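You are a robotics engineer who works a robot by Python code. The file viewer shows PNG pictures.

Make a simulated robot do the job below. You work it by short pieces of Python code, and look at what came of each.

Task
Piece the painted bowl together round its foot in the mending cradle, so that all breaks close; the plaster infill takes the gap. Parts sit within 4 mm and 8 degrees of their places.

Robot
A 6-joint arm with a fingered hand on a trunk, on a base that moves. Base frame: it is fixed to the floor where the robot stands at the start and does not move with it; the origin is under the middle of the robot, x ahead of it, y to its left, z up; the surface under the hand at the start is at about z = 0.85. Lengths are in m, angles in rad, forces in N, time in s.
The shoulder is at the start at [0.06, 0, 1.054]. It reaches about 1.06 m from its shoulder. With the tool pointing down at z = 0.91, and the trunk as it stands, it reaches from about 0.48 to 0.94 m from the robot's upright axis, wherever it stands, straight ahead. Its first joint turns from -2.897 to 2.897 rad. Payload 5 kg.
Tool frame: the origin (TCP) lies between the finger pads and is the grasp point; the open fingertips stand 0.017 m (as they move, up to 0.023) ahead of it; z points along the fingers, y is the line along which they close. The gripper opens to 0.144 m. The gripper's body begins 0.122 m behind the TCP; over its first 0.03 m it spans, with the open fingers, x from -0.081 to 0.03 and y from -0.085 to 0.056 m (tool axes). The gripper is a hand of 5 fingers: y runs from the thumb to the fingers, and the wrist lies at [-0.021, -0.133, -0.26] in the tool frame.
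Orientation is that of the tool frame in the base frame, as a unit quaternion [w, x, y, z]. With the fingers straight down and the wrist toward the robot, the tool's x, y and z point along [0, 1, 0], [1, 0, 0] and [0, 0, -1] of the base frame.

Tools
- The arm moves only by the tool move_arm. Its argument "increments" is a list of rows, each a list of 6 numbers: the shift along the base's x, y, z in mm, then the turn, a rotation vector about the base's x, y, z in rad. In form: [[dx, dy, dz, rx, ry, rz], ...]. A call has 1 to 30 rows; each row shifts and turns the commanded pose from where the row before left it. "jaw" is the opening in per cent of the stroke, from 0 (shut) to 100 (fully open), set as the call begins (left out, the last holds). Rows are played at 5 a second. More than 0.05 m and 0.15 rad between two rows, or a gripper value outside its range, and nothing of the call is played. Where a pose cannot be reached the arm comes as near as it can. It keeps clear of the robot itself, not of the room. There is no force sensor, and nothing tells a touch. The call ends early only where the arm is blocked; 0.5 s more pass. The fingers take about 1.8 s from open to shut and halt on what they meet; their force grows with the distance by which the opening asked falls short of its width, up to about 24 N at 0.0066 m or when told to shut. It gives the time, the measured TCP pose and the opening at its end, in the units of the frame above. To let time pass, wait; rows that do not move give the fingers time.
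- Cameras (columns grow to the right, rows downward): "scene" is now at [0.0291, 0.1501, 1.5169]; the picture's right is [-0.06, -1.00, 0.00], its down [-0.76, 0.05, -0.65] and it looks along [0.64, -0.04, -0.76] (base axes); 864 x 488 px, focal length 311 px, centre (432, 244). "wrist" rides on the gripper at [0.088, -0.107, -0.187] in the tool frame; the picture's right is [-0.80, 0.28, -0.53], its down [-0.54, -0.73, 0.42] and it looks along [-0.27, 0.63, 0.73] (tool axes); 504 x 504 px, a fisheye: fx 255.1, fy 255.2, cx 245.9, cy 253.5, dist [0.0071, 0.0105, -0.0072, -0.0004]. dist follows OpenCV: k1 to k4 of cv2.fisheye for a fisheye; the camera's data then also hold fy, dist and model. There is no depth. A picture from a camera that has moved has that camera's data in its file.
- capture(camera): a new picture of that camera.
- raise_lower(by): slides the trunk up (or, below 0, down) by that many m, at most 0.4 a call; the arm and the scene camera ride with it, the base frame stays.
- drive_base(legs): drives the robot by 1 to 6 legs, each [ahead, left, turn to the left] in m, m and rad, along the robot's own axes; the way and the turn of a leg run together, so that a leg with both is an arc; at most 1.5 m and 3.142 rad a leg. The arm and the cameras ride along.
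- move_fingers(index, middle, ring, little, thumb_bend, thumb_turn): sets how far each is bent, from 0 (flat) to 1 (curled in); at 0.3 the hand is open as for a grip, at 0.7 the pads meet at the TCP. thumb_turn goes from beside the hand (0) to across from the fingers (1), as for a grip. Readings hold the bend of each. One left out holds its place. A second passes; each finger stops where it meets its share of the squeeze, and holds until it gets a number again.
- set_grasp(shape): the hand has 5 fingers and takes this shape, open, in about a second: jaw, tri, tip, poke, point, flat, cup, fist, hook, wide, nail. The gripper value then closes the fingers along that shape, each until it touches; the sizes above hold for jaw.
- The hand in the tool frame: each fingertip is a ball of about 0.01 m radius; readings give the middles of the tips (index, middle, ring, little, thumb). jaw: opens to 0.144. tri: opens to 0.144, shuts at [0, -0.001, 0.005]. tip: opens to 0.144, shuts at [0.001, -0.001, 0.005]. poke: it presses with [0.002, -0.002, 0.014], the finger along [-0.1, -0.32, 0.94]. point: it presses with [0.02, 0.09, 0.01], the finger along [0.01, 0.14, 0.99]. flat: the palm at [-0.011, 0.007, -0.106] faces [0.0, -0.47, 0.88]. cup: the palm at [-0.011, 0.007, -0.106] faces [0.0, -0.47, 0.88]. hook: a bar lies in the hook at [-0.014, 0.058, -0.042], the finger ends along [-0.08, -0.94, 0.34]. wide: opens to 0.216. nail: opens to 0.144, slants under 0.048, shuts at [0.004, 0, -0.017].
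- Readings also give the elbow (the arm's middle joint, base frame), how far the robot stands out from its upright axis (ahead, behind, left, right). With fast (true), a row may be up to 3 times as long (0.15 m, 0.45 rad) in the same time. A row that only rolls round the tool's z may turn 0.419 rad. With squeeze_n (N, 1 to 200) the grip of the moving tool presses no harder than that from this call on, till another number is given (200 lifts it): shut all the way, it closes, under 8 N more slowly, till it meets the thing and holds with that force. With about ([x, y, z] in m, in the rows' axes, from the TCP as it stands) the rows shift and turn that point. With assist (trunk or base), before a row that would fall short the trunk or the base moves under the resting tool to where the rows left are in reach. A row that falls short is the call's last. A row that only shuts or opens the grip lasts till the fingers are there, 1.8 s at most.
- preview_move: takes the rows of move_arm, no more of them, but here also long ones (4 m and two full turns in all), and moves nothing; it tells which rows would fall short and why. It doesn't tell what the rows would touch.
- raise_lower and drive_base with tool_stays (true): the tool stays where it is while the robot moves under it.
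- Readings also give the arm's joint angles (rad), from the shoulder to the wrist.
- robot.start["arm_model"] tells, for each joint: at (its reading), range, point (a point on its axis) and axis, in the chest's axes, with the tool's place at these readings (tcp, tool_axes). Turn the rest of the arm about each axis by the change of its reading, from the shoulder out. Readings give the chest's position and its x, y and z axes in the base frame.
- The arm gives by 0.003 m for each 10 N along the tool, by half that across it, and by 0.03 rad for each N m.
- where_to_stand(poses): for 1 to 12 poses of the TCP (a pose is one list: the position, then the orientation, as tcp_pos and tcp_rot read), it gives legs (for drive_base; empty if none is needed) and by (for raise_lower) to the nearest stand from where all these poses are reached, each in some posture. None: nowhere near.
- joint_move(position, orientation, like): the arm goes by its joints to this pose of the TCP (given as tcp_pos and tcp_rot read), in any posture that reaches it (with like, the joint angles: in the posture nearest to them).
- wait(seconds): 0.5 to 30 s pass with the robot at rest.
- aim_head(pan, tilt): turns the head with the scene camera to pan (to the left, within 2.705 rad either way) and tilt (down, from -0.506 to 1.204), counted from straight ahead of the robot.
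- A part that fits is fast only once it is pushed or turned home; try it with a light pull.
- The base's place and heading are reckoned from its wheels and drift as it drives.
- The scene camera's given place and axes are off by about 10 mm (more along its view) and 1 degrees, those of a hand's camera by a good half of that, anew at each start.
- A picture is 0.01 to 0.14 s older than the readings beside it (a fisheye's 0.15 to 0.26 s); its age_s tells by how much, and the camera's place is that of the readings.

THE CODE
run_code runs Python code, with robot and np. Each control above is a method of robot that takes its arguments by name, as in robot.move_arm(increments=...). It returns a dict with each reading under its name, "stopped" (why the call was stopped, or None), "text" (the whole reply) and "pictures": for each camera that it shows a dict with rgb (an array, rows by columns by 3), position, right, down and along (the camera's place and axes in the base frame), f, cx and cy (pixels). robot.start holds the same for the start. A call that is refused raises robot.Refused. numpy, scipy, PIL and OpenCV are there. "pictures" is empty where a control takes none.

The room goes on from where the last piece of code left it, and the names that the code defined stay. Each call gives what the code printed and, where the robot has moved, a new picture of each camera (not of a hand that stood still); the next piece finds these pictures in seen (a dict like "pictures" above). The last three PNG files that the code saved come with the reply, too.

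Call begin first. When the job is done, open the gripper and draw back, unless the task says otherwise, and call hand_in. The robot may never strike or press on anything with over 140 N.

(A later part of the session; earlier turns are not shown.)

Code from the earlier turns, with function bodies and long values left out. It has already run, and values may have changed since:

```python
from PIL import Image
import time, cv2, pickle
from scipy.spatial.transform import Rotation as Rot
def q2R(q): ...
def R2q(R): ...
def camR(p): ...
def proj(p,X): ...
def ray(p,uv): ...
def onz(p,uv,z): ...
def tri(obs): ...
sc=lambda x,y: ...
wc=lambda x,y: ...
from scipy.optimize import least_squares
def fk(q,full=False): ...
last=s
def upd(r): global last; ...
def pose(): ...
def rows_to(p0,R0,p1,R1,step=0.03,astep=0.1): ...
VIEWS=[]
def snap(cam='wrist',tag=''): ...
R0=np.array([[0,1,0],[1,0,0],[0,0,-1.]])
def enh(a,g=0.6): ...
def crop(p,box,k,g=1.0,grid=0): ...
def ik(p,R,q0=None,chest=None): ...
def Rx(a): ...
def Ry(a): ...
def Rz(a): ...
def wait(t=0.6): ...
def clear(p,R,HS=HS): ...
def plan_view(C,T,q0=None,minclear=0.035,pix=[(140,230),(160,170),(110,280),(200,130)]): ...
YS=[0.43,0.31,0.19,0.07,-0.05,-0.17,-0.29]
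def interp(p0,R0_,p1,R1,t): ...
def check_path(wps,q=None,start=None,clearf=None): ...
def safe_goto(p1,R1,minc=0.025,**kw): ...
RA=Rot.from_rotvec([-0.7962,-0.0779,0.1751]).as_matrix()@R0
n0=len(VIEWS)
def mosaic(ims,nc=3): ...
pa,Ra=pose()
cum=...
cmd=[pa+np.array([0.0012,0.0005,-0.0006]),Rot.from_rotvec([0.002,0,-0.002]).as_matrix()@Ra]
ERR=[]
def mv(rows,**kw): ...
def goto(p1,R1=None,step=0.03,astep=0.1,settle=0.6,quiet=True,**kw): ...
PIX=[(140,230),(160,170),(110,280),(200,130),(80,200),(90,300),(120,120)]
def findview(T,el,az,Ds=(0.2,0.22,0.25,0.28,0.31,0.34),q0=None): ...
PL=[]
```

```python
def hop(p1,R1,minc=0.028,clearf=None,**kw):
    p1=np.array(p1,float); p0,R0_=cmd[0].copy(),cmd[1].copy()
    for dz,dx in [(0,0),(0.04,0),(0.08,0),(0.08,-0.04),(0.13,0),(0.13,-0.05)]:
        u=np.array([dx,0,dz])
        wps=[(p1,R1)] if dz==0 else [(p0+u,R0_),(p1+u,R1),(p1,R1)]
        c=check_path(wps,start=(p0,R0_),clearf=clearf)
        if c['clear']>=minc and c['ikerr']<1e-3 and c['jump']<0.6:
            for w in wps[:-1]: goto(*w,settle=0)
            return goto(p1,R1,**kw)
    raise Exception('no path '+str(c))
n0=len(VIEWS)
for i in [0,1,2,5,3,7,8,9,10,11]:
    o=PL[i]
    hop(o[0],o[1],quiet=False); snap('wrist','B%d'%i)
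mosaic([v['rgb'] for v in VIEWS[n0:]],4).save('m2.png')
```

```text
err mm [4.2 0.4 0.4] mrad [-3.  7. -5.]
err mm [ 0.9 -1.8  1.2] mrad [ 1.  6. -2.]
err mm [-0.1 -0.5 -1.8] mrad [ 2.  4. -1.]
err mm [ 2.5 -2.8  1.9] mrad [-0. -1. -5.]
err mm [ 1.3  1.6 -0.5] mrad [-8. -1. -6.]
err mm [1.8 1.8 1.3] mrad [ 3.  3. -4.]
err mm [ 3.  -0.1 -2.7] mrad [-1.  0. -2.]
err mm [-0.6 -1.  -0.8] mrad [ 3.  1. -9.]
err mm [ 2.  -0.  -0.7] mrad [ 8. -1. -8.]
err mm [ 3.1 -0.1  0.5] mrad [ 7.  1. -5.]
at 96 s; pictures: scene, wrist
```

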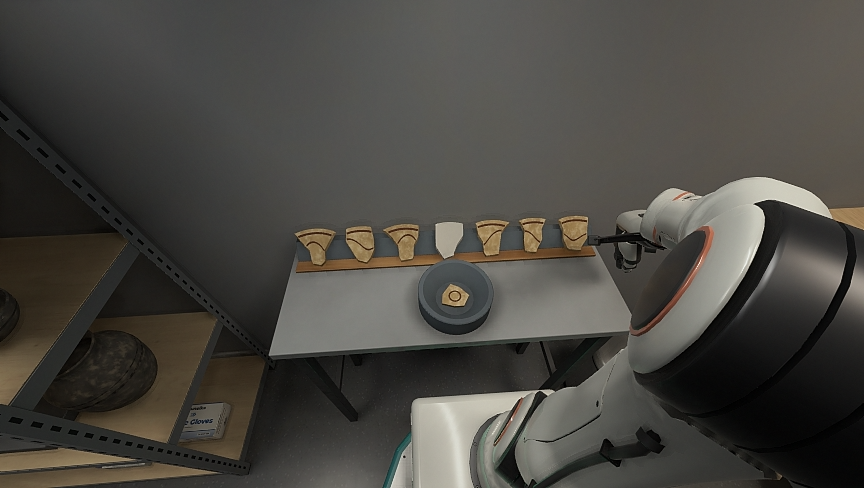

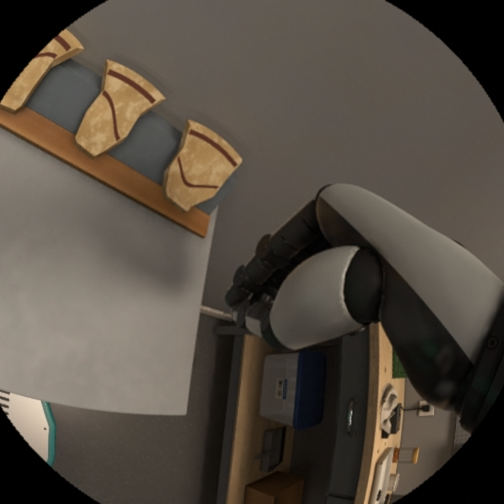

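View /workdir/runs/start0/m2.png

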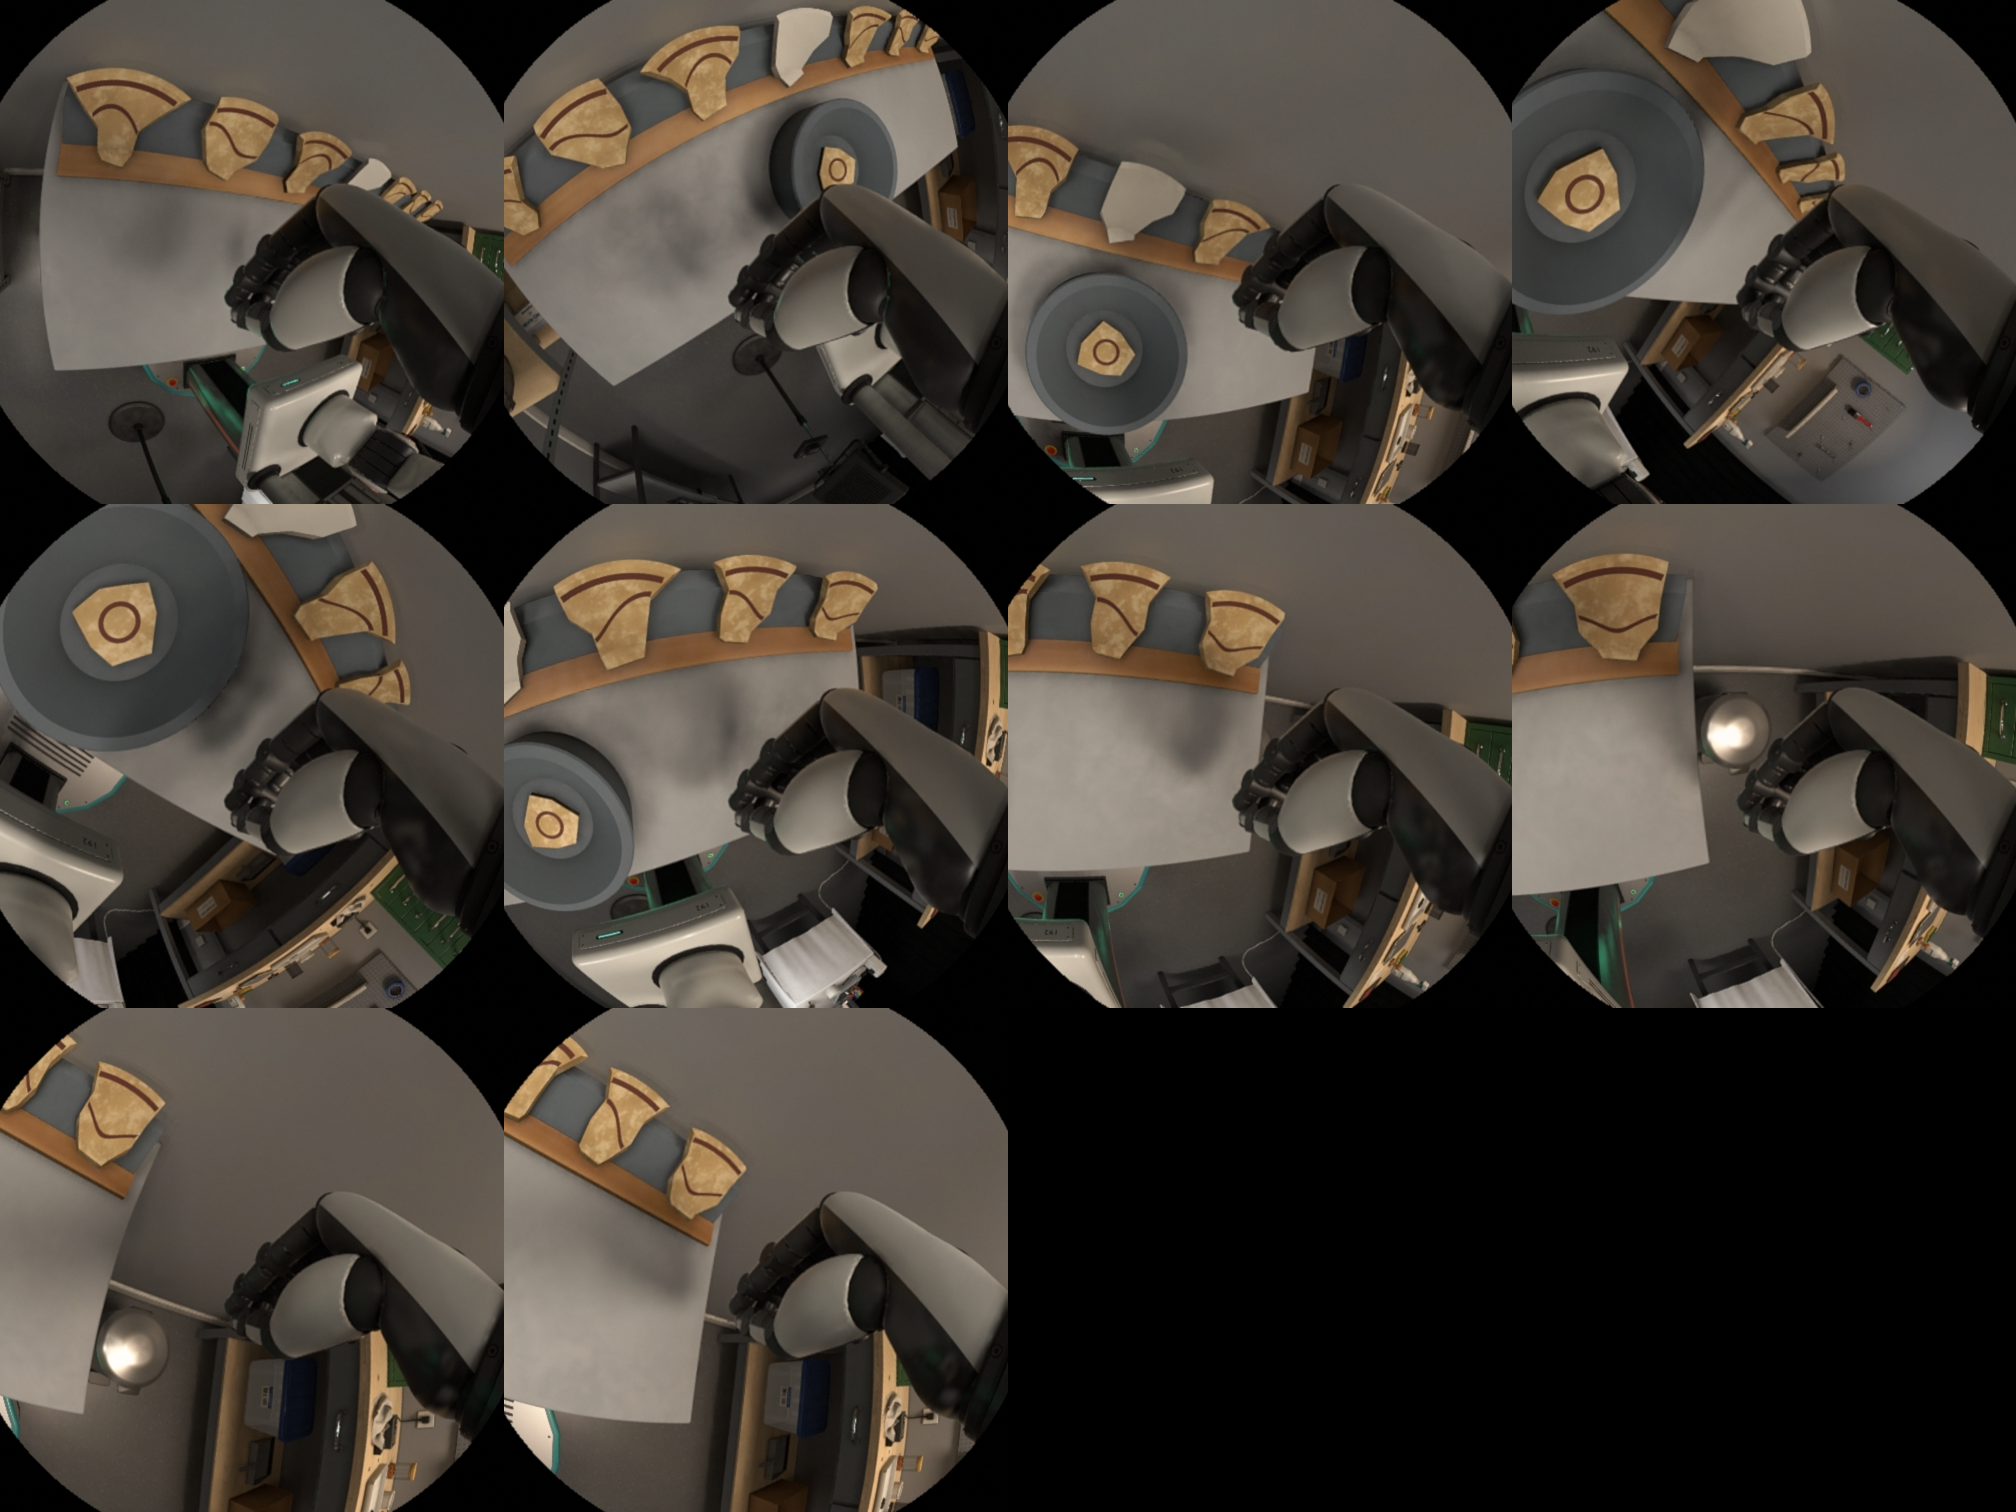

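```python
def sample(v,X,interp=cv2.INTER_CUBIC,img=None):
    sh=X.shape[:2]; uv=proj(v,X.reshape(-1,3)).astype(np.float32).reshape(*sh,2)
    return cv2.remap(v['rgb'] if img is None else img,uv[...,0],uv[...,1],interp)
def plane(c,ex,ey,w,h,res):
    a=(np.arange(w)-w/2)*res; b=(h/2-np.arange(h))*res
    return np.array(c)+a[None,:,None]*np.array(ex)+b[:,None,None]*np.array(ey)
WV=[v for v in VIEWS if v['cam']=='wrist' and (v['tag'][0] in 'AB' or v['tag'] in('w0','surv'))]
print([(i,v['tag']) for i,v in enumerate(WV)])
X=plane([0.407,0.073,0.872],[0,-1,0],[1,0,0],600,600,0.0002)
mosaic([enh(sample(WV[i],X),0.8) for i in [14,15,13,8,3,16]],3).save('m1.png')
ey=np.array([0.64,0,0.77])
ims=[]
for y,i in zip(YS,[11,12,8,7,6,17,19]):
    ims.append(enh(sample(WV[i],plane([0.565,y,0.9],[0,-1,0],ey,480,560,0.00025)),0.7))
mosaic(ims,4).save('m2.png')
```

```text
[(0, 'w0'), (1, 'surv'), (2, 'surv'), (3, 'surv'), (4, 'surv'), (5, 'surv'), (6, 'A'), (7, 'A'), (8, 'A'), (9, 'A'), (10, 'A'), (11, 'B0'), (12, 'B1'), (13, 'B2'), (14, 'B5'), (15, 'B3'), (16, 'B7'), (17, 'B8'), (18, 'B9'), (19, 'B10'), (20, 'B11')]
at 96 s; pictures: m1.png, m2.png
```

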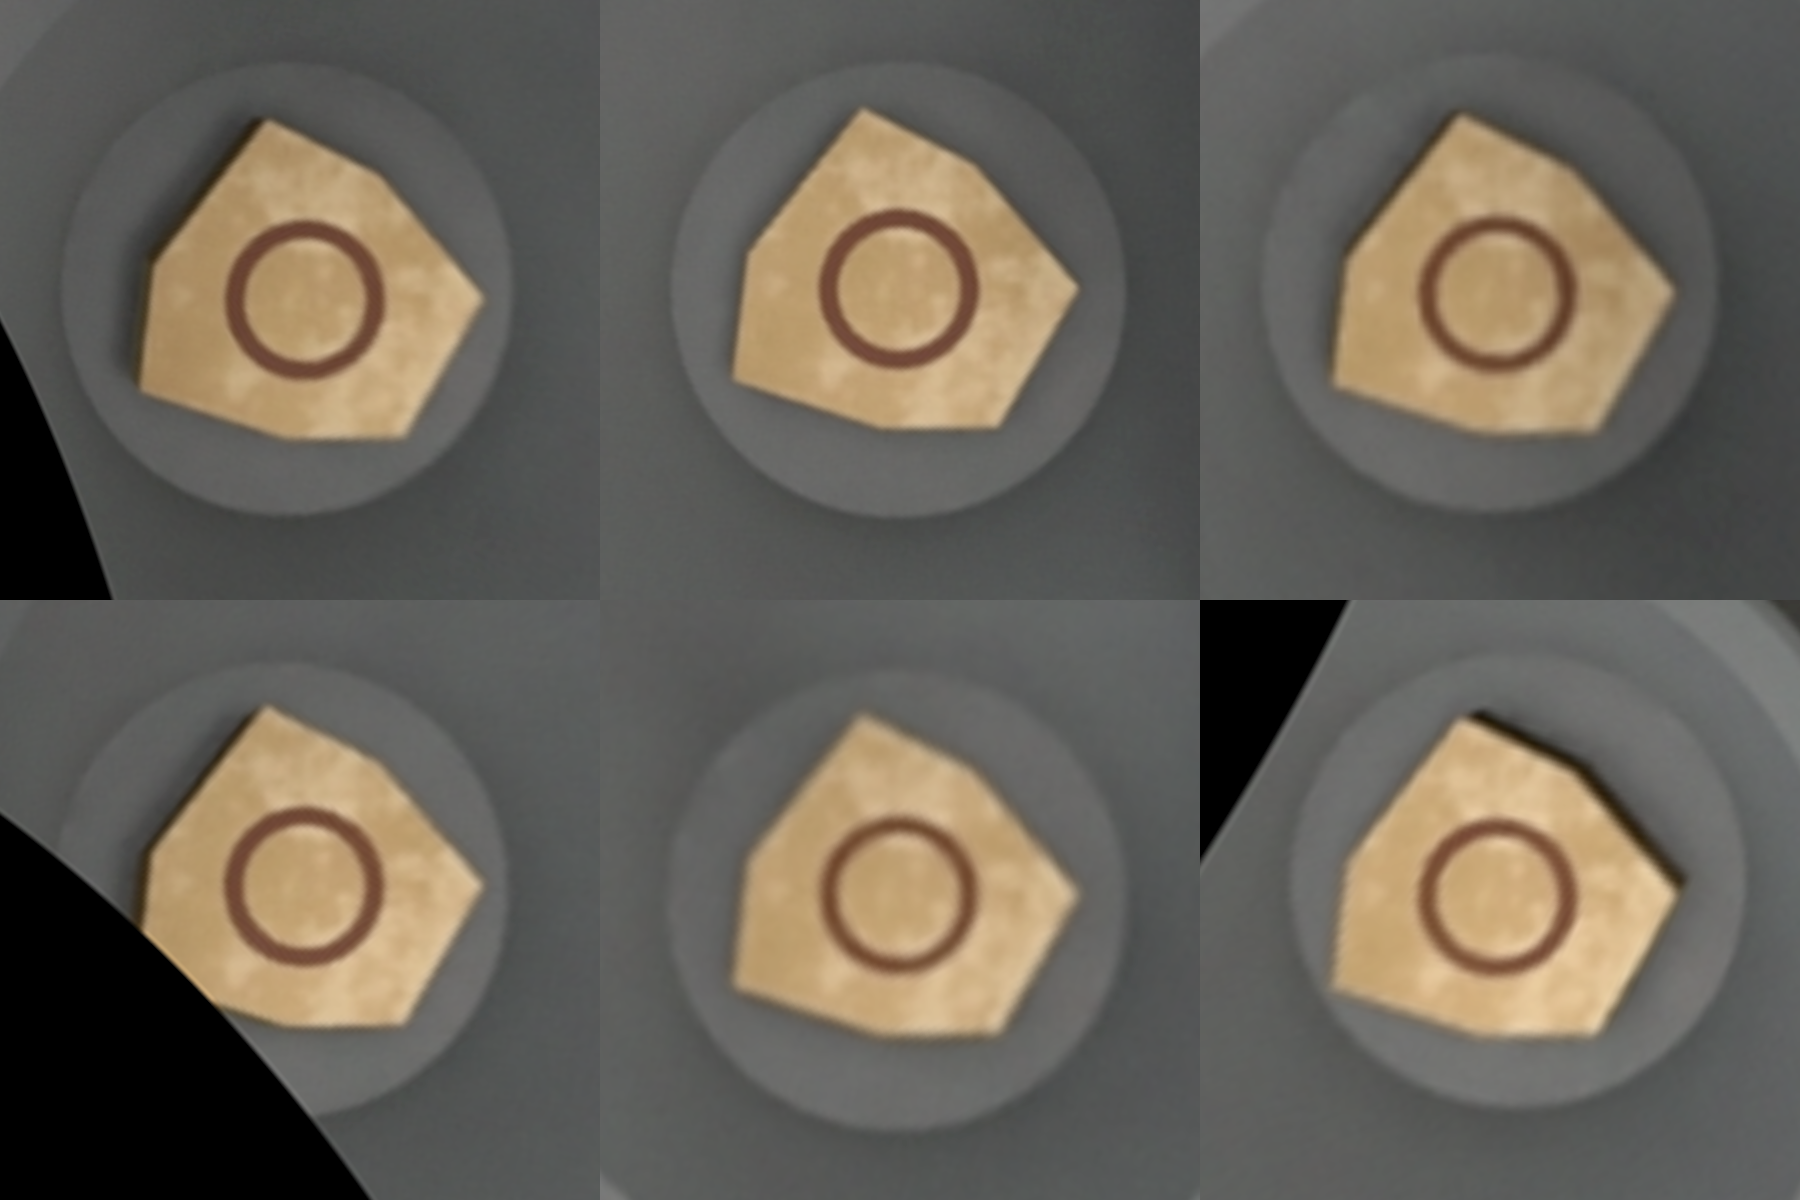

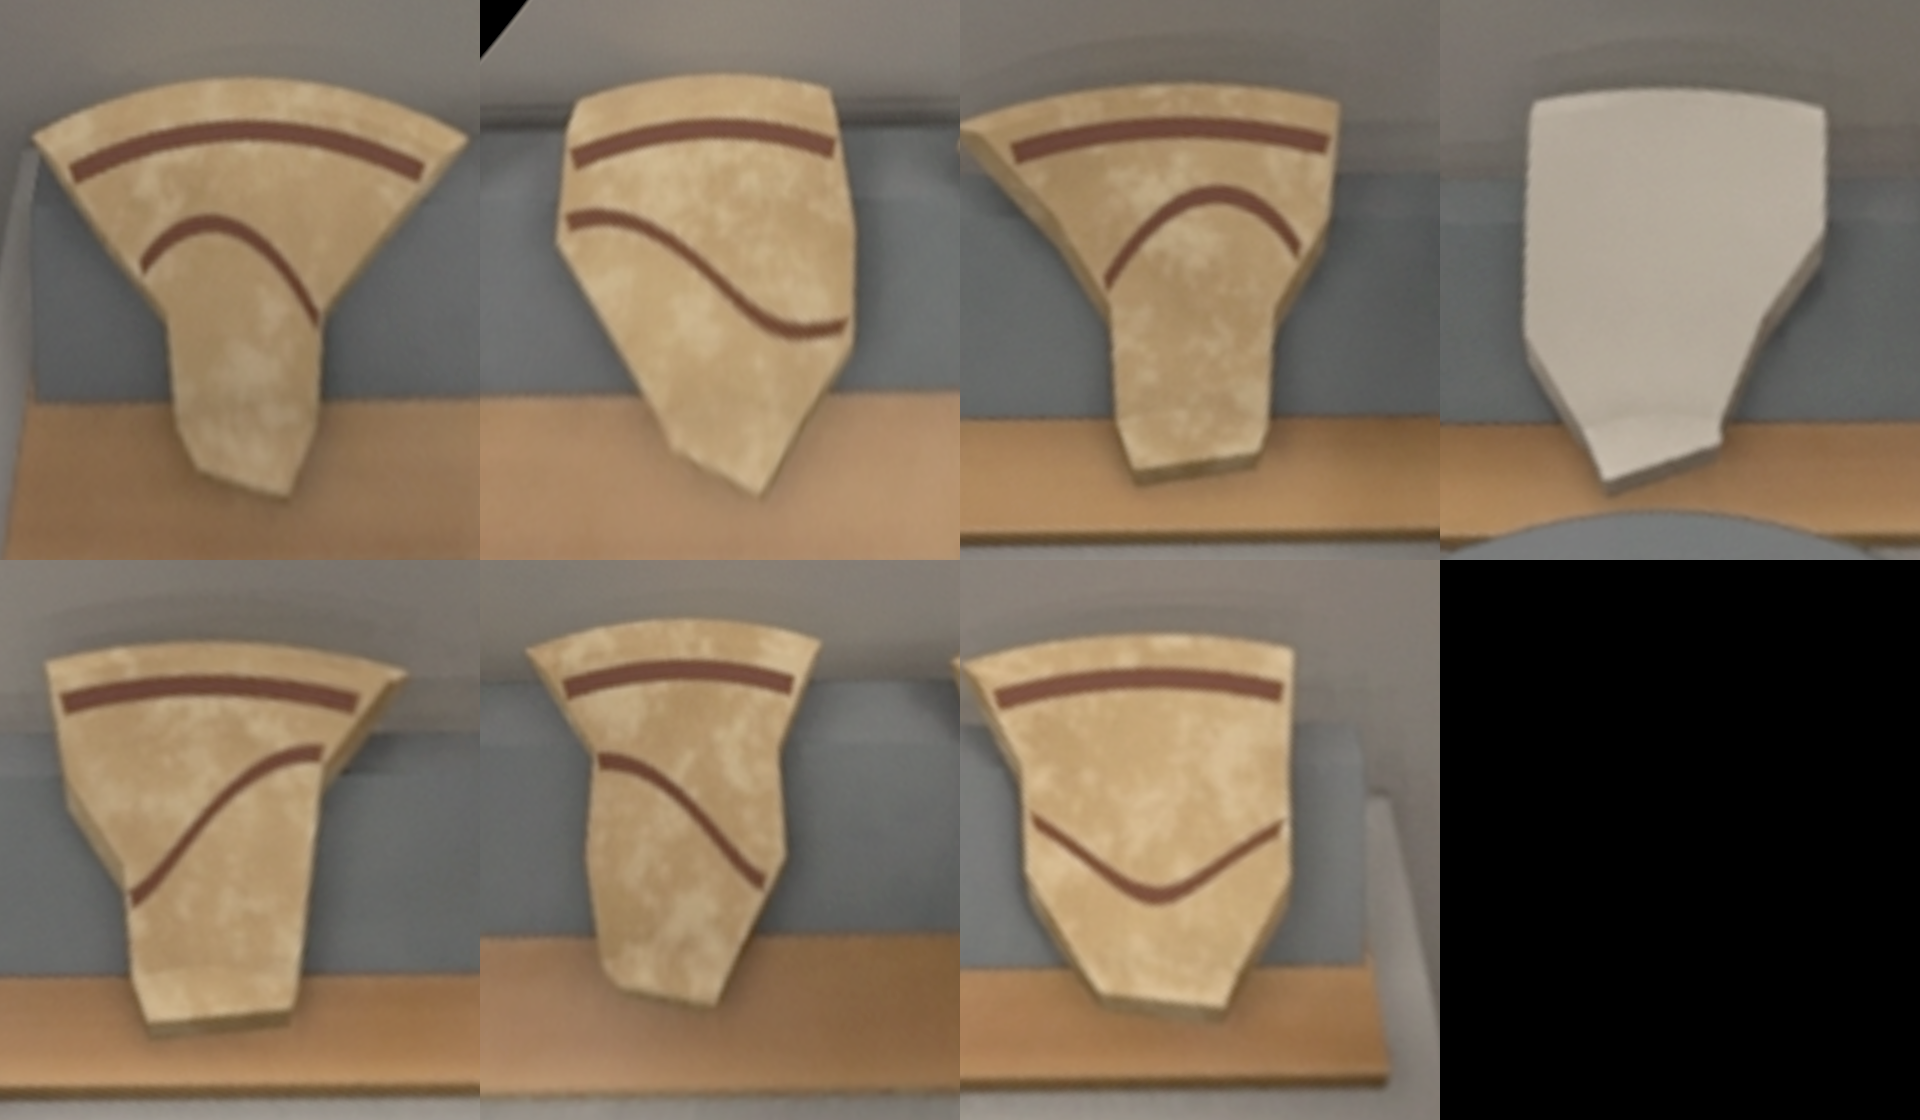

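```python
from scipy import ndimage as ndi
from scipy.sparse import lil_matrix
def gray(v):
    if 'g' not in v: v['g']=np.log(v['rgb'][...,1].astype(np.float32)+8)
    return v['g']
RES=0.0004
def surf_plane(k):
    if k==7: return plane([0.407,0.073,0.872],[0,-1,0],[1,0,0],260,260,RES),np.array([0,0,1.])
    return plane([0.565,YS[k],0.9],[0,-1,0],ey,320,360,RES),np.array([-0.77,0,0.64])
def yellow(im):
    im=im.astype(float); r,g,b=im[...,0],im[...,1],im[...,2]
    return (r-b)/(r+1)
def match(Ia,Ib,x,y,h=20,sr=14):
    H,W=Ia.shape
    if x-h-sr<0 or y-h-sr<0 or x+h+sr>=W or y+h+sr>=H: return None
    T=Ia[y-h:y+h+1,x-h:x+h+1]; B=Ib[y-h-sr:y+h+sr+1,x-h-sr:x+h+sr+1]
    c=cv2.matchTemplate(B,T,cv2.TM_CCOEFF_NORMED); j,i=np.unravel_index(c.argmax(),c.shape)
    if i in(0,2*sr) or j in (0,2*sr): return None
    gx=(c[j,i+1]-c[j,i-1])/2; gy=(c[j+1,i]-c[j-1,i])/2
    Hs=np.array([[c[j,i+1]+c[j,i-1]-2*c[j,i],(c[j+1,i+1]+c[j-1,i-1]-c[j+1,i-1]-c[j-1,i+1])/4],[0,c[j+1,i]+c[j-1,i]-2*c[j,i]]]); Hs[1,0]=Hs[0,1]
    if np.linalg.eigvalsh(Hs).max()>-1e-4: return None
    d=-np.linalg.solve(Hs,[gx,gy])
    if np.abs(d).max()>1.5: return None
    return x+i-sr+d[0],y+j-sr+d[1],c[j,i]
def at(X,x,y): return np.array([ndi.map_coordinates(X[...,c],[[y],[x]],order=1)[0] for c in range(3)])
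REF=[11,9,8,7,6,17,19,15]
def build_tracks(views,surf,sr=14,h=18,ks=(0,1,2,4,5,6,7),thr=0.9):
    tracks=[]
    for k in ks:
        X,n=surf(k); c=X[X.shape[0]//2,X.shape[1]//2]
        vr=views[REF[k]]; Ir=sample(vr,X,img=gray(vr)); col=sample(vr,X)
        m=(yellow(col)>0.3)&(col[...,1]/(col[...,0]+1.)>0.72)
        m=ndi.binary_opening(m,iterations=3); m=ndi.binary_closing(m,iterations=12); lab,_=ndi.label(m); m=lab==lab[X.shape[0]//2-10,X.shape[1]//2]
        m=ndi.binary_erosion(m,iterations=10)
        pts=cv2.goodFeaturesToTrack(cv2.GaussianBlur(Ir,(0,0),2),22,0.005,16,mask=m.astype(np.uint8),blockSize=21)
        if pts is None: continue
        pts=pts[:,0].astype(int); tr=[{'k':k,'X':X[y,x].copy(),'obs':{REF[k]:proj(vr,X[y,x])[0]}} for x,y in pts]
        for i,v in enumerate(views):
            if i==REF[k]: continue
            d=v['position']-c; D=np.linalg.norm(d)
            if d@n/D<0.62 or (D>0.42 and v['cam']=='wrist'): continue
            I=sample(v,X,img=gray(v))
            for t,(x,y) in zip(tr,pts):
                o=match(Ir,I,x,y,h,sr)
                if o and o[2]>thr: t['obs'][i]=proj(v,at(X,o[0],o[1]))[0]
        tracks+=[t for t in tr if len(t['obs'])>=3]
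    return tracks
tracks=build_tracks(WV,surf_plane,sr=18,thr=0.85)
print(len(tracks),np.bincount([t['k'] for t in tracks]),np.bincount([i for t in tracks for i in t['obs']]))
def corrected(v,he,d=None):
    # he: camera-frame shift and turn; d: base-frame shift and turn of this view
    w=dict(v); R=camR(v); p=v['position']+R@he[:3]; R=R@Rot.from_rotvec(he[3:6]).as_matrix()
    if d is not None: p=p+d[:3]; R=Rot.from_rotvec(d[3:]).as_matrix()@R
    w.update(position=p,right=R[:,0],down=R[:,1],along=R[:,2]); return w
def BA(views,tracks,he0=np.zeros(6),sp=0.0007,sa=0.0015):
    nv=len(views); nt=len(tracks)
    ob=[(np.array([j for j,t in enumerate(tracks) if i in t['obs']],int),np.array([t['obs'][i] for t in tracks if i in t['obs']])) for i in range(nv)]
    def f(x):
        he=x[:6]; D=x[6:6+6*nv].reshape(nv,6); P=x[6+6*nv:].reshape(nt,3); out=[]
        for i,(js,uv) in enumerate(ob):
            if len(js): out.append(((proj(corrected(views[i],he,D[i]),P[js])-uv)/0.3).ravel())
        r=np.concatenate(out); r=np.sign(r)*np.sqrt(2*np.log1p(r*r/2))
        return np.r_[r,(D/np.array([sp]*3+[sa]*3)).ravel(),he/np.array([0.005]*3+[0.01]*3)]
    x0=np.r_[he0,np.zeros(6*nv),np.concatenate([tri([(corrected(views[i],he0),uv) for i,uv in t['obs'].items()])[0] for t in tracks])]
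    m=len(f(x0)); S=lil_matrix((m,len(x0)),dtype=int); r=0
    for i,(js,uv) in enumerate(ob):
        for j in js:
            S[r:r+2,:6]=1; S[r:r+2,6+6*i:12+6*i]=1; S[r:r+2,6+6*nv+3*j:9+6*nv+3*j]=1; r+=2
    nob=r
    for a in range(6*nv): S[r,6+a]=1; r+=1
    for a in range(6): S[r,a]=1; r+=1
    from scipy.optimize._numdiff import approx_derivative,group_columns
    import scipy.sparse as sps
    from scipy.sparse.linalg import spsolve
    S=S.tocsr(); g=group_columns(S); x=x0; lam=1e-4; c=np.sum(f(x)**2)
    for it in range(30):
        J=approx_derivative(f,x,method='2-point',abs_step=1e-7,sparsity=(S,g)); r=f(x); Hh=(J.T@J).tocsc()
        for _ in range(8):
            dx=-spsolve(Hh+lam*sps.diags(Hh.diagonal()),J.T@r); c2=np.sum(f(x+dx)**2)
            if c2<c: break
            lam*=10
        x=x+dx; lam/=10
        if c-c2<0.01: c=c2; break
        c=c2
    cov=np.linalg.inv(Hh.toarray())[:6,:6]
    print('it',it,'cost',c,'n',nob,'med px',np.median(np.abs(f(x)[:nob]))*0.3,'he',x[:6]*1000,'sd',np.sqrt(np.diag(cov))*1000)
    return x[:6],x[6:6+6*nv].reshape(nv,6),x[6+6*nv:].reshape(nt,3)
t0=time.time(); he,Dv,P=BA(WV,tracks); print(time.time()-t0); print((Dv*1000).round(1))
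```

```text
147 [19 21 21  0 22 22 21 21] [ 0 60 63 61 44 59 49 29 52 62 50 38 61 43 29 44 61 41 19 26 46]
it 15 cost 1240.2931663610932 n 1874 med px 0.0967188557418082 he [-0.3998  0.6741 -1.7668 -2.7661  3.3111 -1.5676] sd [0.4993 0.4521 0.4169 1.0204 0.8355 0.8306]
1.3344547748565674
[[ 0.   0.   0.   0.   0.   0. ]
 [ 0.2 -1.1 -0.2 -1.  -0.4 -1. ]
 [ 0.   0.1 -1.4 -1.   1.1 -0. ]
 [ 0.8  1.  -0.2  0.9 -1.1  0.4]
 [-0.6  0.6  0.2  1.3  0.1  0.6]
 [-0.6 -0.5 -0.3 -0.9  1.2 -0.9]
 [ 0.1  0.1 -0.   0.6 -0.   0.5]
 [ 0.9  0.8  0.6 -0.3 -1.2  2.4]
 [-0.6  0.1 -0.1  0.4  0.  -1.4]
 [-0.5 -0.1  0.5 -1.3  0.6 -0.1]
 [ 0.4 -0.  -0.2  0.3 -0.1  0.9]
 [ 0.4 -0.1 -0.  -0.4 -0.3  0. ]
 [ 0.6 -0.7  0.5 -0.8 -0.5 -0.7]
 [ 0.1 -0.3  0.6  0.2 -0.1 -0. ]
 [ 0.2 -0.   0.  -0.2 -0.2  0.1]
 [-1.1  0.2 -0.5  0.3  1.7  0. ]
 [-0.3  0.2 -0.4  1.4  0.5 -0.1]
 [-0.5 -0.1  1.3 -0.6 -0.4 -0.5]
 [ 0.4  0.6 -0.2  0.2 -0.6  0.6]
 [-0.  -0.5  0.1 -0.3  0.1 -0.6]
 [-0.  -0.3 -0.2  0.   0.4 -0.5]]
at 96 s; pictures: none, as the robot has not moved
```

```python
CV=[corrected(v,he,d) for v,d in zip(WV,Dv)]
K=np.array([t['k'] for t in tracks])
for k in [0,1,2,4,5,6,7]:
    Q=P[K==k]; c=Q.mean(0); u,sv,vt=np.linalg.svd(Q-c); print(k,c,vt[2],np.degrees(np.arccos(abs(vt[2,2]))).round(1),sv/np.sqrt(len(Q)))
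# cone: apex A, axis tilt (a,b), slope al
def cone_res(Q,A,ab,al):
    ax=Rot.from_rotvec([ab[0],ab[1],0]).apply([0,0,1.]); d=Q-A; h=d@ax; r=np.linalg.norm(d-h[:,None]*ax,axis=1)
    return r*np.sin(al)-h*np.cos(al),h,r
ks=[0,1,2,4,5,6]
def f(x): return np.concatenate([np.r_[cone_res(P[K==k],x[1+5*i:4+5*i],x[4+5*i:6+5*i],x[0])[0]/0.0003,x[4+5*i:6+5*i]/0.03] for i,k in enumerate(ks)])
r=least_squares(f,np.r_[0.95,np.concatenate([[0.5,YS[k],0.81,0,0] for k in ks])],loss='soft_l1'); print(np.degrees(r.x[0]),r.x[1:].reshape(-1,5),np.median(np.abs(r.fun))*0.3)
ims=[]
for z in [0.85]:
    for i,y in [(11,0.44),(18,-0.3)]:
        ims.append(enh(sample(CV[i],plane([0.57,y,z],[0,-1,0],[1,0,0],900,900,0.0003)),0.6))
mosaic(ims,2).save('m1.png')
```

```text
0 [0.5726 0.4329 0.9064] [-0.7944 -0.026   0.6069] 52.6 [0.0273 0.0215 0.0028]
1 [0.5715 0.3117 0.9035] [ 0.7538  0.0113 -0.657 ] 48.9 [0.021  0.0177 0.0027]
2 [0.5746 0.1914 0.9045] [-0.7929 -0.0006  0.6093] 52.5 [0.0214 0.0184 0.0021]
4 [ 0.5753 -0.0465  0.9034] [ 0.7664 -0.028  -0.6417] 50.1 [0.0262 0.0189 0.0027]
5 [ 0.5744 -0.1616  0.9001] [ 0.7687  0.0172 -0.6394] 50.3 [0.0301 0.0151 0.0017]
6 [ 0.5747 -0.2763  0.9013] [ 0.778  -0.0227 -0.6279] 51.1 [0.0263 0.0202 0.0026]
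7 [0.4093 0.0698 0.8752] [ 0.0001 -0.0039  1.    ] 0.2 [0.0147 0.0124 0.0001]
50.843938695347205 [[ 0.5103  0.4153  0.8271 -0.0837  0.0074]
 [ 0.5123  0.3156  0.8241  0.0432 -0.0185]
 [ 0.5031  0.1936  0.8101 -0.0009 -0.0187]
 [ 0.5059 -0.0459  0.8143 -0.0109 -0.0014]
 [ 0.5119 -0.1627  0.8206 -0.0011 -0.0017]
 [ 0.5212 -0.2597  0.8289  0.1439 -0.0169]] 0.3966394507030138
at 96 s; pictures: m1.png
```

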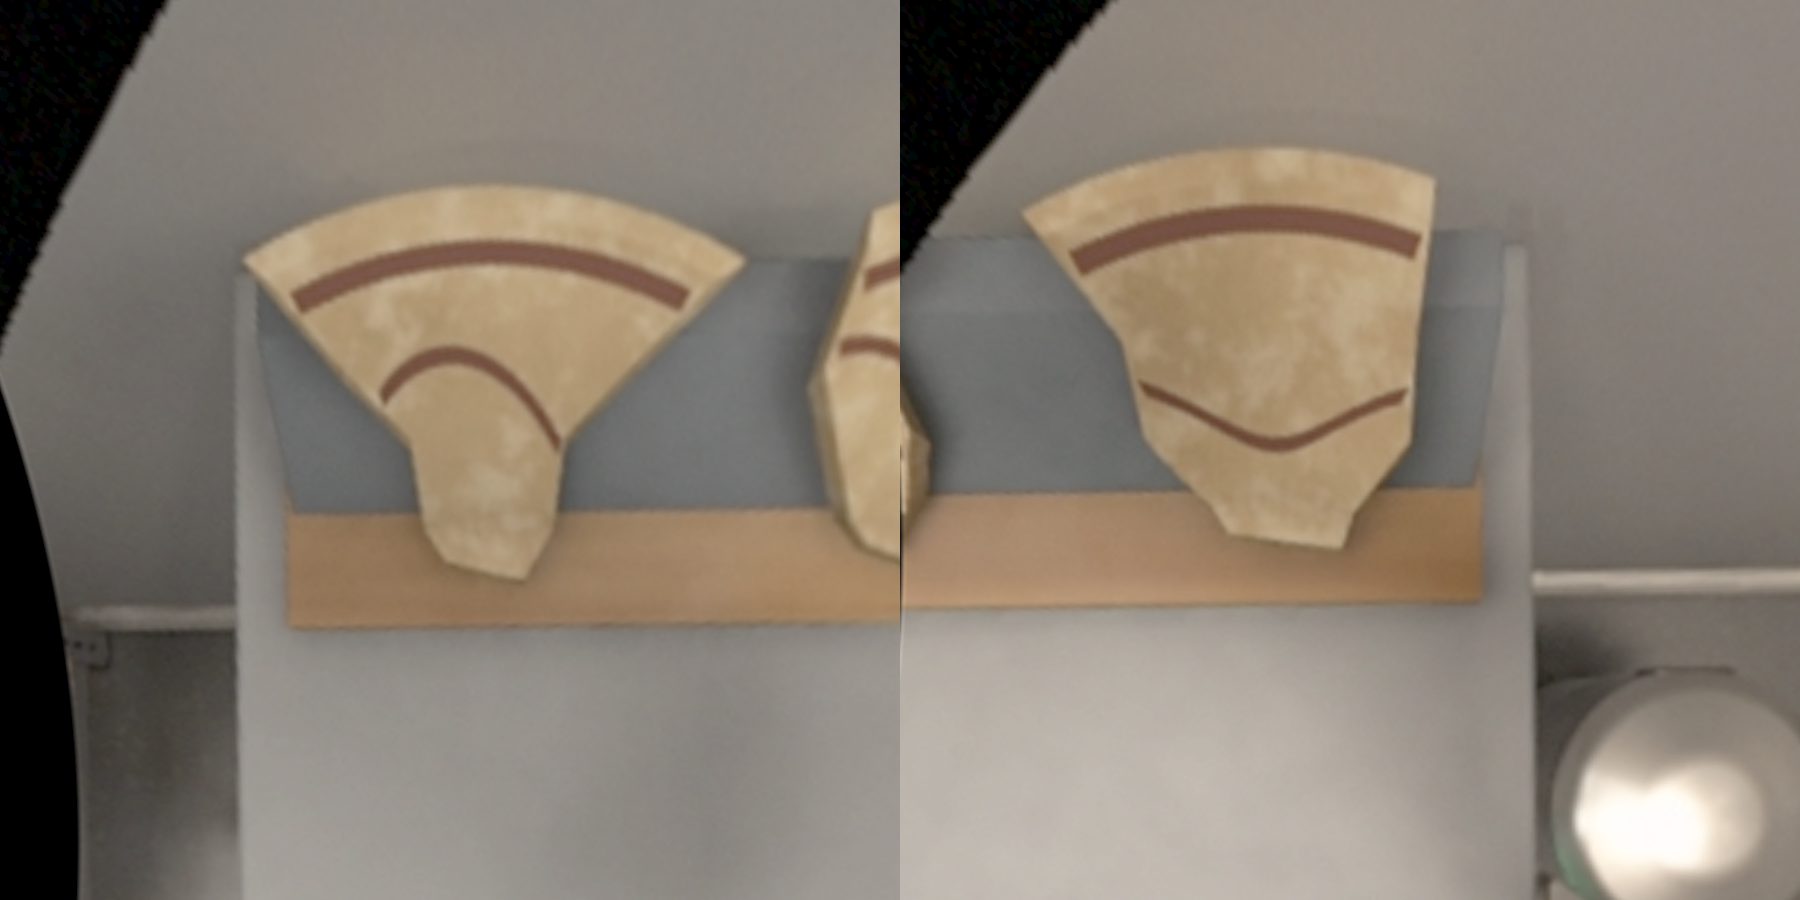

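```python
al=np.radians(51)
PP={k:np.array([0.506,YS[k]+0.003*(k-1)*0.7,0.815,0,0]) for k in range(7)}
for k,y in zip(range(7),[0.431,0.312,0.193,0.074,-0.045,-0.163,-0.281]): PP[k][1]=y
def Rof(x): return Rot.from_rotvec([x[3],x[4],0]).as_matrix()
def cone_pts(x,th,L,al):
    return np.stack([L*np.cos(al)*np.cos(th),L*np.cos(al)*np.sin(th),L*np.sin(al)+0*th],-1)@Rof(x).T+x[:3]
def surf_cone(k):
    if k==7: return plane([0.409,0.070,0.8752],[0,-1,0],[1,0,0],260,260,RES),np.array([0,0,1.])
    a=(np.arange(340)-170)*RES; b=0.11+(170-np.arange(340))*RES
    A_,B_=np.meshgrid(a,b); L=np.hypot(A_,B_); th=-np.arctan2(A_,B_)/np.cos(al)
    return cone_pts(PP[k],th,L,al),np.array([-0.77,0,0.64])
def goodviews(views,c,n=np.array([-0.77,0,0.64]),cmin=0.6,Dmax=0.42):
    o=[]
    for i,v in enumerate(views):
        d=v['position']-c; D=np.linalg.norm(d); uv=proj(v,c)[0]
        if d@n/D>cmin and D<Dmax and np.hypot(*(uv-250))<255 and uv.min()>15 and uv.max()<490 and not (uv[0]>225 and uv[1]>170): o.append(i)
    return o
def band_obs(views,Lb):
    out=[]
    for k in ks:
        th=np.radians(np.arange(-30,31,3.)); L=Lb+np.arange(-0.009,0.0091,0.0002)
        X=cone_pts(PP[k],*np.meshgrid(th,L),al)
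        for i in goodviews(views,X[45,10]):
            I=sample(views[i],X,img=views[i]['rgb'].astype(np.float32))
            for j in range(len(th)):
                g=I[:,j,1]; m=int(ndi.uniform_filter1d(g,20).argmin())
                if m<26 or m>len(L)-27: continue
                hi=min(g[m-25],g[m+25]); lo=g[m]
                if lo>0.55*hi or yellow(I[m-25,j])<0.3 or yellow(I[m+25,j])<0.3 or I[m,j,0]<1.3*lo: continue
                w=np.clip((lo+0.7*(hi-lo))-g[m-25:m+26],0,0.5*(hi-lo)); c=m-25+(w*np.arange(51)).sum()/w.sum()
                out.append((k,i,th[j],proj(views[i],at(X,j,c))[0]))
    return out
Lb=0.145
for it in range(4):
    tracks=build_tracks(CV,surf_cone,sr=10,h=16,thr=0.9)
    he,Dv,P=BA(WV,tracks,he); CV=[corrected(v,he,d) for v,d in zip(WV,Dv)]; K=np.array([t['k'] for t in tracks])
    bo=band_obs(CV,Lb); bk=np.array([b[0] for b in bo]); bC=np.array([CV[b[1]]['position'] for b in bo]); bD=np.array([ray(CV[b[1]],b[3])[0] for b in bo])
    def f(x):
        a,L=x[:2]; out=[]
        for i,k in enumerate(ks):
            y=x[2+5*i:7+5*i]; out.append(cone_res(P[K==k],y[:3],y[3:],a)[0]/0.0003)
            C=(bC[bk==k]-y[:3])@Rof(y); D=bD[bk==k]@Rof(y); t=(L*np.sin(a)-C[:,2])/D[:,2]; Q=C+t[:,None]*D
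            out.append((np.hypot(Q[:,0],Q[:,1])-L*np.cos(a))*np.abs(D[:,2])/0.0003); out.append(y[3:]/0.1)
        return np.concatenate(out)
    r=least_squares(f,np.r_[al,Lb,np.concatenate([PP[k] for k in ks])],loss='soft_l1',x_scale='jac')
    al,Lb=r.x[:2]
    for i,k in enumerate(ks): PP[k]=r.x[2+5*i:7+5*i]
    print(np.bincount(bk),np.degrees(al),Lb,'rb',Lb*np.cos(al),np.median(np.abs(r.fun))*0.3); print(r.x[2:].reshape(-1,5))
```

```text
it 16 cost 578.972638993315 n 1980 med px 0.06685022729813088 he [-0.5522  0.3032 -1.9564 -3.8383  3.567  -1.6379] sd [0.4944 0.4349 0.4143 0.9463 0.8037 0.777 ]
[  0   0   1   0 128  78  95] 52.15534107244954 0.14272791892540612 rb 0.0875668253267038 0.08424091889781515
[[ 0.5106  0.4147  0.8236 -0.0828  0.0107]
 [ 0.5026  0.3138  0.811   0.0213  0.0035]
 [ 0.5055  0.1898  0.8121 -0.0208 -0.0017]
 [ 0.5076 -0.0429  0.8127  0.0031  0.0062]
 [ 0.5083 -0.1606  0.8128  0.0049  0.0107]
 [ 0.5107 -0.2792  0.812  -0.0013  0.0006]]
it 24 cost 521.2217932682206 n 1936 med px 0.06677198599133136 he [-0.5982  0.3678 -1.9476 -3.6868  3.7525 -1.3052] sd [0.495  0.4363 0.4148 0.951  0.8031 0.78  ]
[  0  84 134   0 136  74  98] 51.77849726310963 0.14361987707845067 rb 0.08885808885350754 0.06584373373520143
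[[ 0.5067  0.4094  0.8176 -0.1169 -0.0078]
 [ 0.5041  0.3108  0.812  -0.0004 -0.0088]
 [ 0.5055  0.1928  0.8117 -0.002  -0.0109]
 [ 0.5076 -0.043   0.8116  0.0015 -0.0062]
 [ 0.5078 -0.1604  0.8121  0.0046  0.0036]
 [ 0.5102 -0.2791  0.8112  0.0018 -0.0069]]
it 13 cost 553.219959056164 n 2006 med px 0.06548471203314807 he [-0.6267  0.3216 -1.9468 -3.7677  3.8555 -1.3467] sd [0.4943 0.4345 0.4142 0.9452 0.7994 0.7761]
[ 27  84 134   0 133  72  96] 52.006654311823596 0.14371373280233996 rb 0.08846585558562907 0.06317700181224467
[[ 0.503   0.4284  0.8118  0.0031 -0.0055]
 [ 0.504   0.3108  0.8119  0.0003 -0.0044]
 [ 0.5059  0.1929  0.8112 -0.0022 -0.0116]
 [ 0.5076 -0.0429  0.8114  0.0025 -0.002 ]
 [ 0.5077 -0.1605  0.8121  0.0039  0.0083]
 [ 0.5101 -0.2791  0.8112  0.0022 -0.0031]]
it 11 cost 537.3980118635734 n 2004 med px 0.06601748982096305 he [-0.5958  0.4006 -1.97   -3.5043  3.7804 -1.3415] sd [0.4941 0.434  0.4143 0.9421 0.8    0.7749]
[ 57  84 134   0 133  73  97] 51.94127738296236 0.1440029979699576 rb 0.08877335340027903 0.06519996068696243
[[ 0.5024  0.4285  0.8118  0.0046 -0.0009]
 [ 0.5037  0.3108  0.8118  0.0004 -0.0043]
 [ 0.5058  0.1929  0.811  -0.0008 -0.0129]
 [ 0.5071 -0.0429  0.8115  0.0021 -0.0003]
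 [ 0.5075 -0.1604  0.8119  0.0052  0.0068]
 [ 0.5102 -0.2791  0.8108  0.0017 -0.007 ]]
at 96 s; pictures: none, as the robot has not moved
```

```python
def f(x):
    a,L,z=x[:3]; out=[]
    for i,k in enumerate(ks):
        y=np.r_[x[3+2*i:5+2*i],z,0,0]; out.append(cone_res(P[K==k],y[:3],y[3:],a)[0]/0.0003)
        C=(bC[bk==k]-y[:3]); D=bD[bk==k]; t=(L*np.sin(a)-C[:,2])/D[:,2]; Q=C+t[:,None]*D
        out.append((np.hypot(Q[:,0],Q[:,1])-L*np.cos(a))*np.abs(D[:,2])/0.0003)
    return np.concatenate(out)
r=least_squares(f,np.r_[al,Lb,0.8115,np.concatenate([PP[k][:2] for k in ks])],loss='soft_l1',x_scale='jac')
al,Lb,za=r.x[:3]; print(np.degrees(al),Lb,za,r.x[3:].reshape(-1,2),np.median(np.abs(r.fun))*0.3)
for i,k in enumerate(ks): PP[k]=np.r_[r.x[3+2*i:5+2*i],za,0,0]
PP[3]=(PP[2]+PP[4])/2
from PIL import ImageDraw
ths=np.arange(-42,42,0.1); Ls=np.arange(0.165,0.055,-0.0002)
def unwrap(k,views,idx=None):
    X=cone_pts(PP[k],*np.meshgrid(-np.radians(ths),Ls),al)
    idx=idx or goodviews(views,X[270,420],cmin=0.7,Dmax=0.36)
    return idx,[sample(views[i],X) for i in idx]
def gridim(a):
    im=Image.fromarray(a); d=ImageDraw.Draw(im)
    for t in range(-40,41,10):
        x=(t+42)*10; d.line([(x,0),(x,8)],fill='white'); d.text((x+2,8),str(-t),fill='white')
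    for L in range(60,165,10):
        y=(165-L)*5; d.line([(0,y),(8,y)],fill='white'); d.text((10,y-5),str(L),fill='white')
    return im
ims=[]
for k in range(7):
    idx,I=unwrap(k,CV); print(k,idx)
    ims.append(gridim(enh(np.mean(I,0),0.75)))
mosaic(ims[:4],2).save('m1.png'); mosaic(ims[4:],2).save('m2.png')
```

```text
52.02053124702274 0.14424376250626922 0.8113972628701025 [[ 0.5023  0.4282]
 [ 0.5035  0.3108]
 [ 0.5046  0.1929]
 [ 0.507  -0.0431]
 [ 0.508  -0.1607]
 [ 0.5092 -0.279 ]] 0.10448812387751548
0 [10, 11]
1 [9, 10, 11, 12]
2 [8, 9, 10, 12, 13]
3 [7, 8, 9, 13, 14]
4 [6, 7, 8, 13, 15, 16]
5 [6, 7, 16, 17, 20]
6 [17, 18, 19, 20]
at 96 s; pictures: m1.png, m2.png
```

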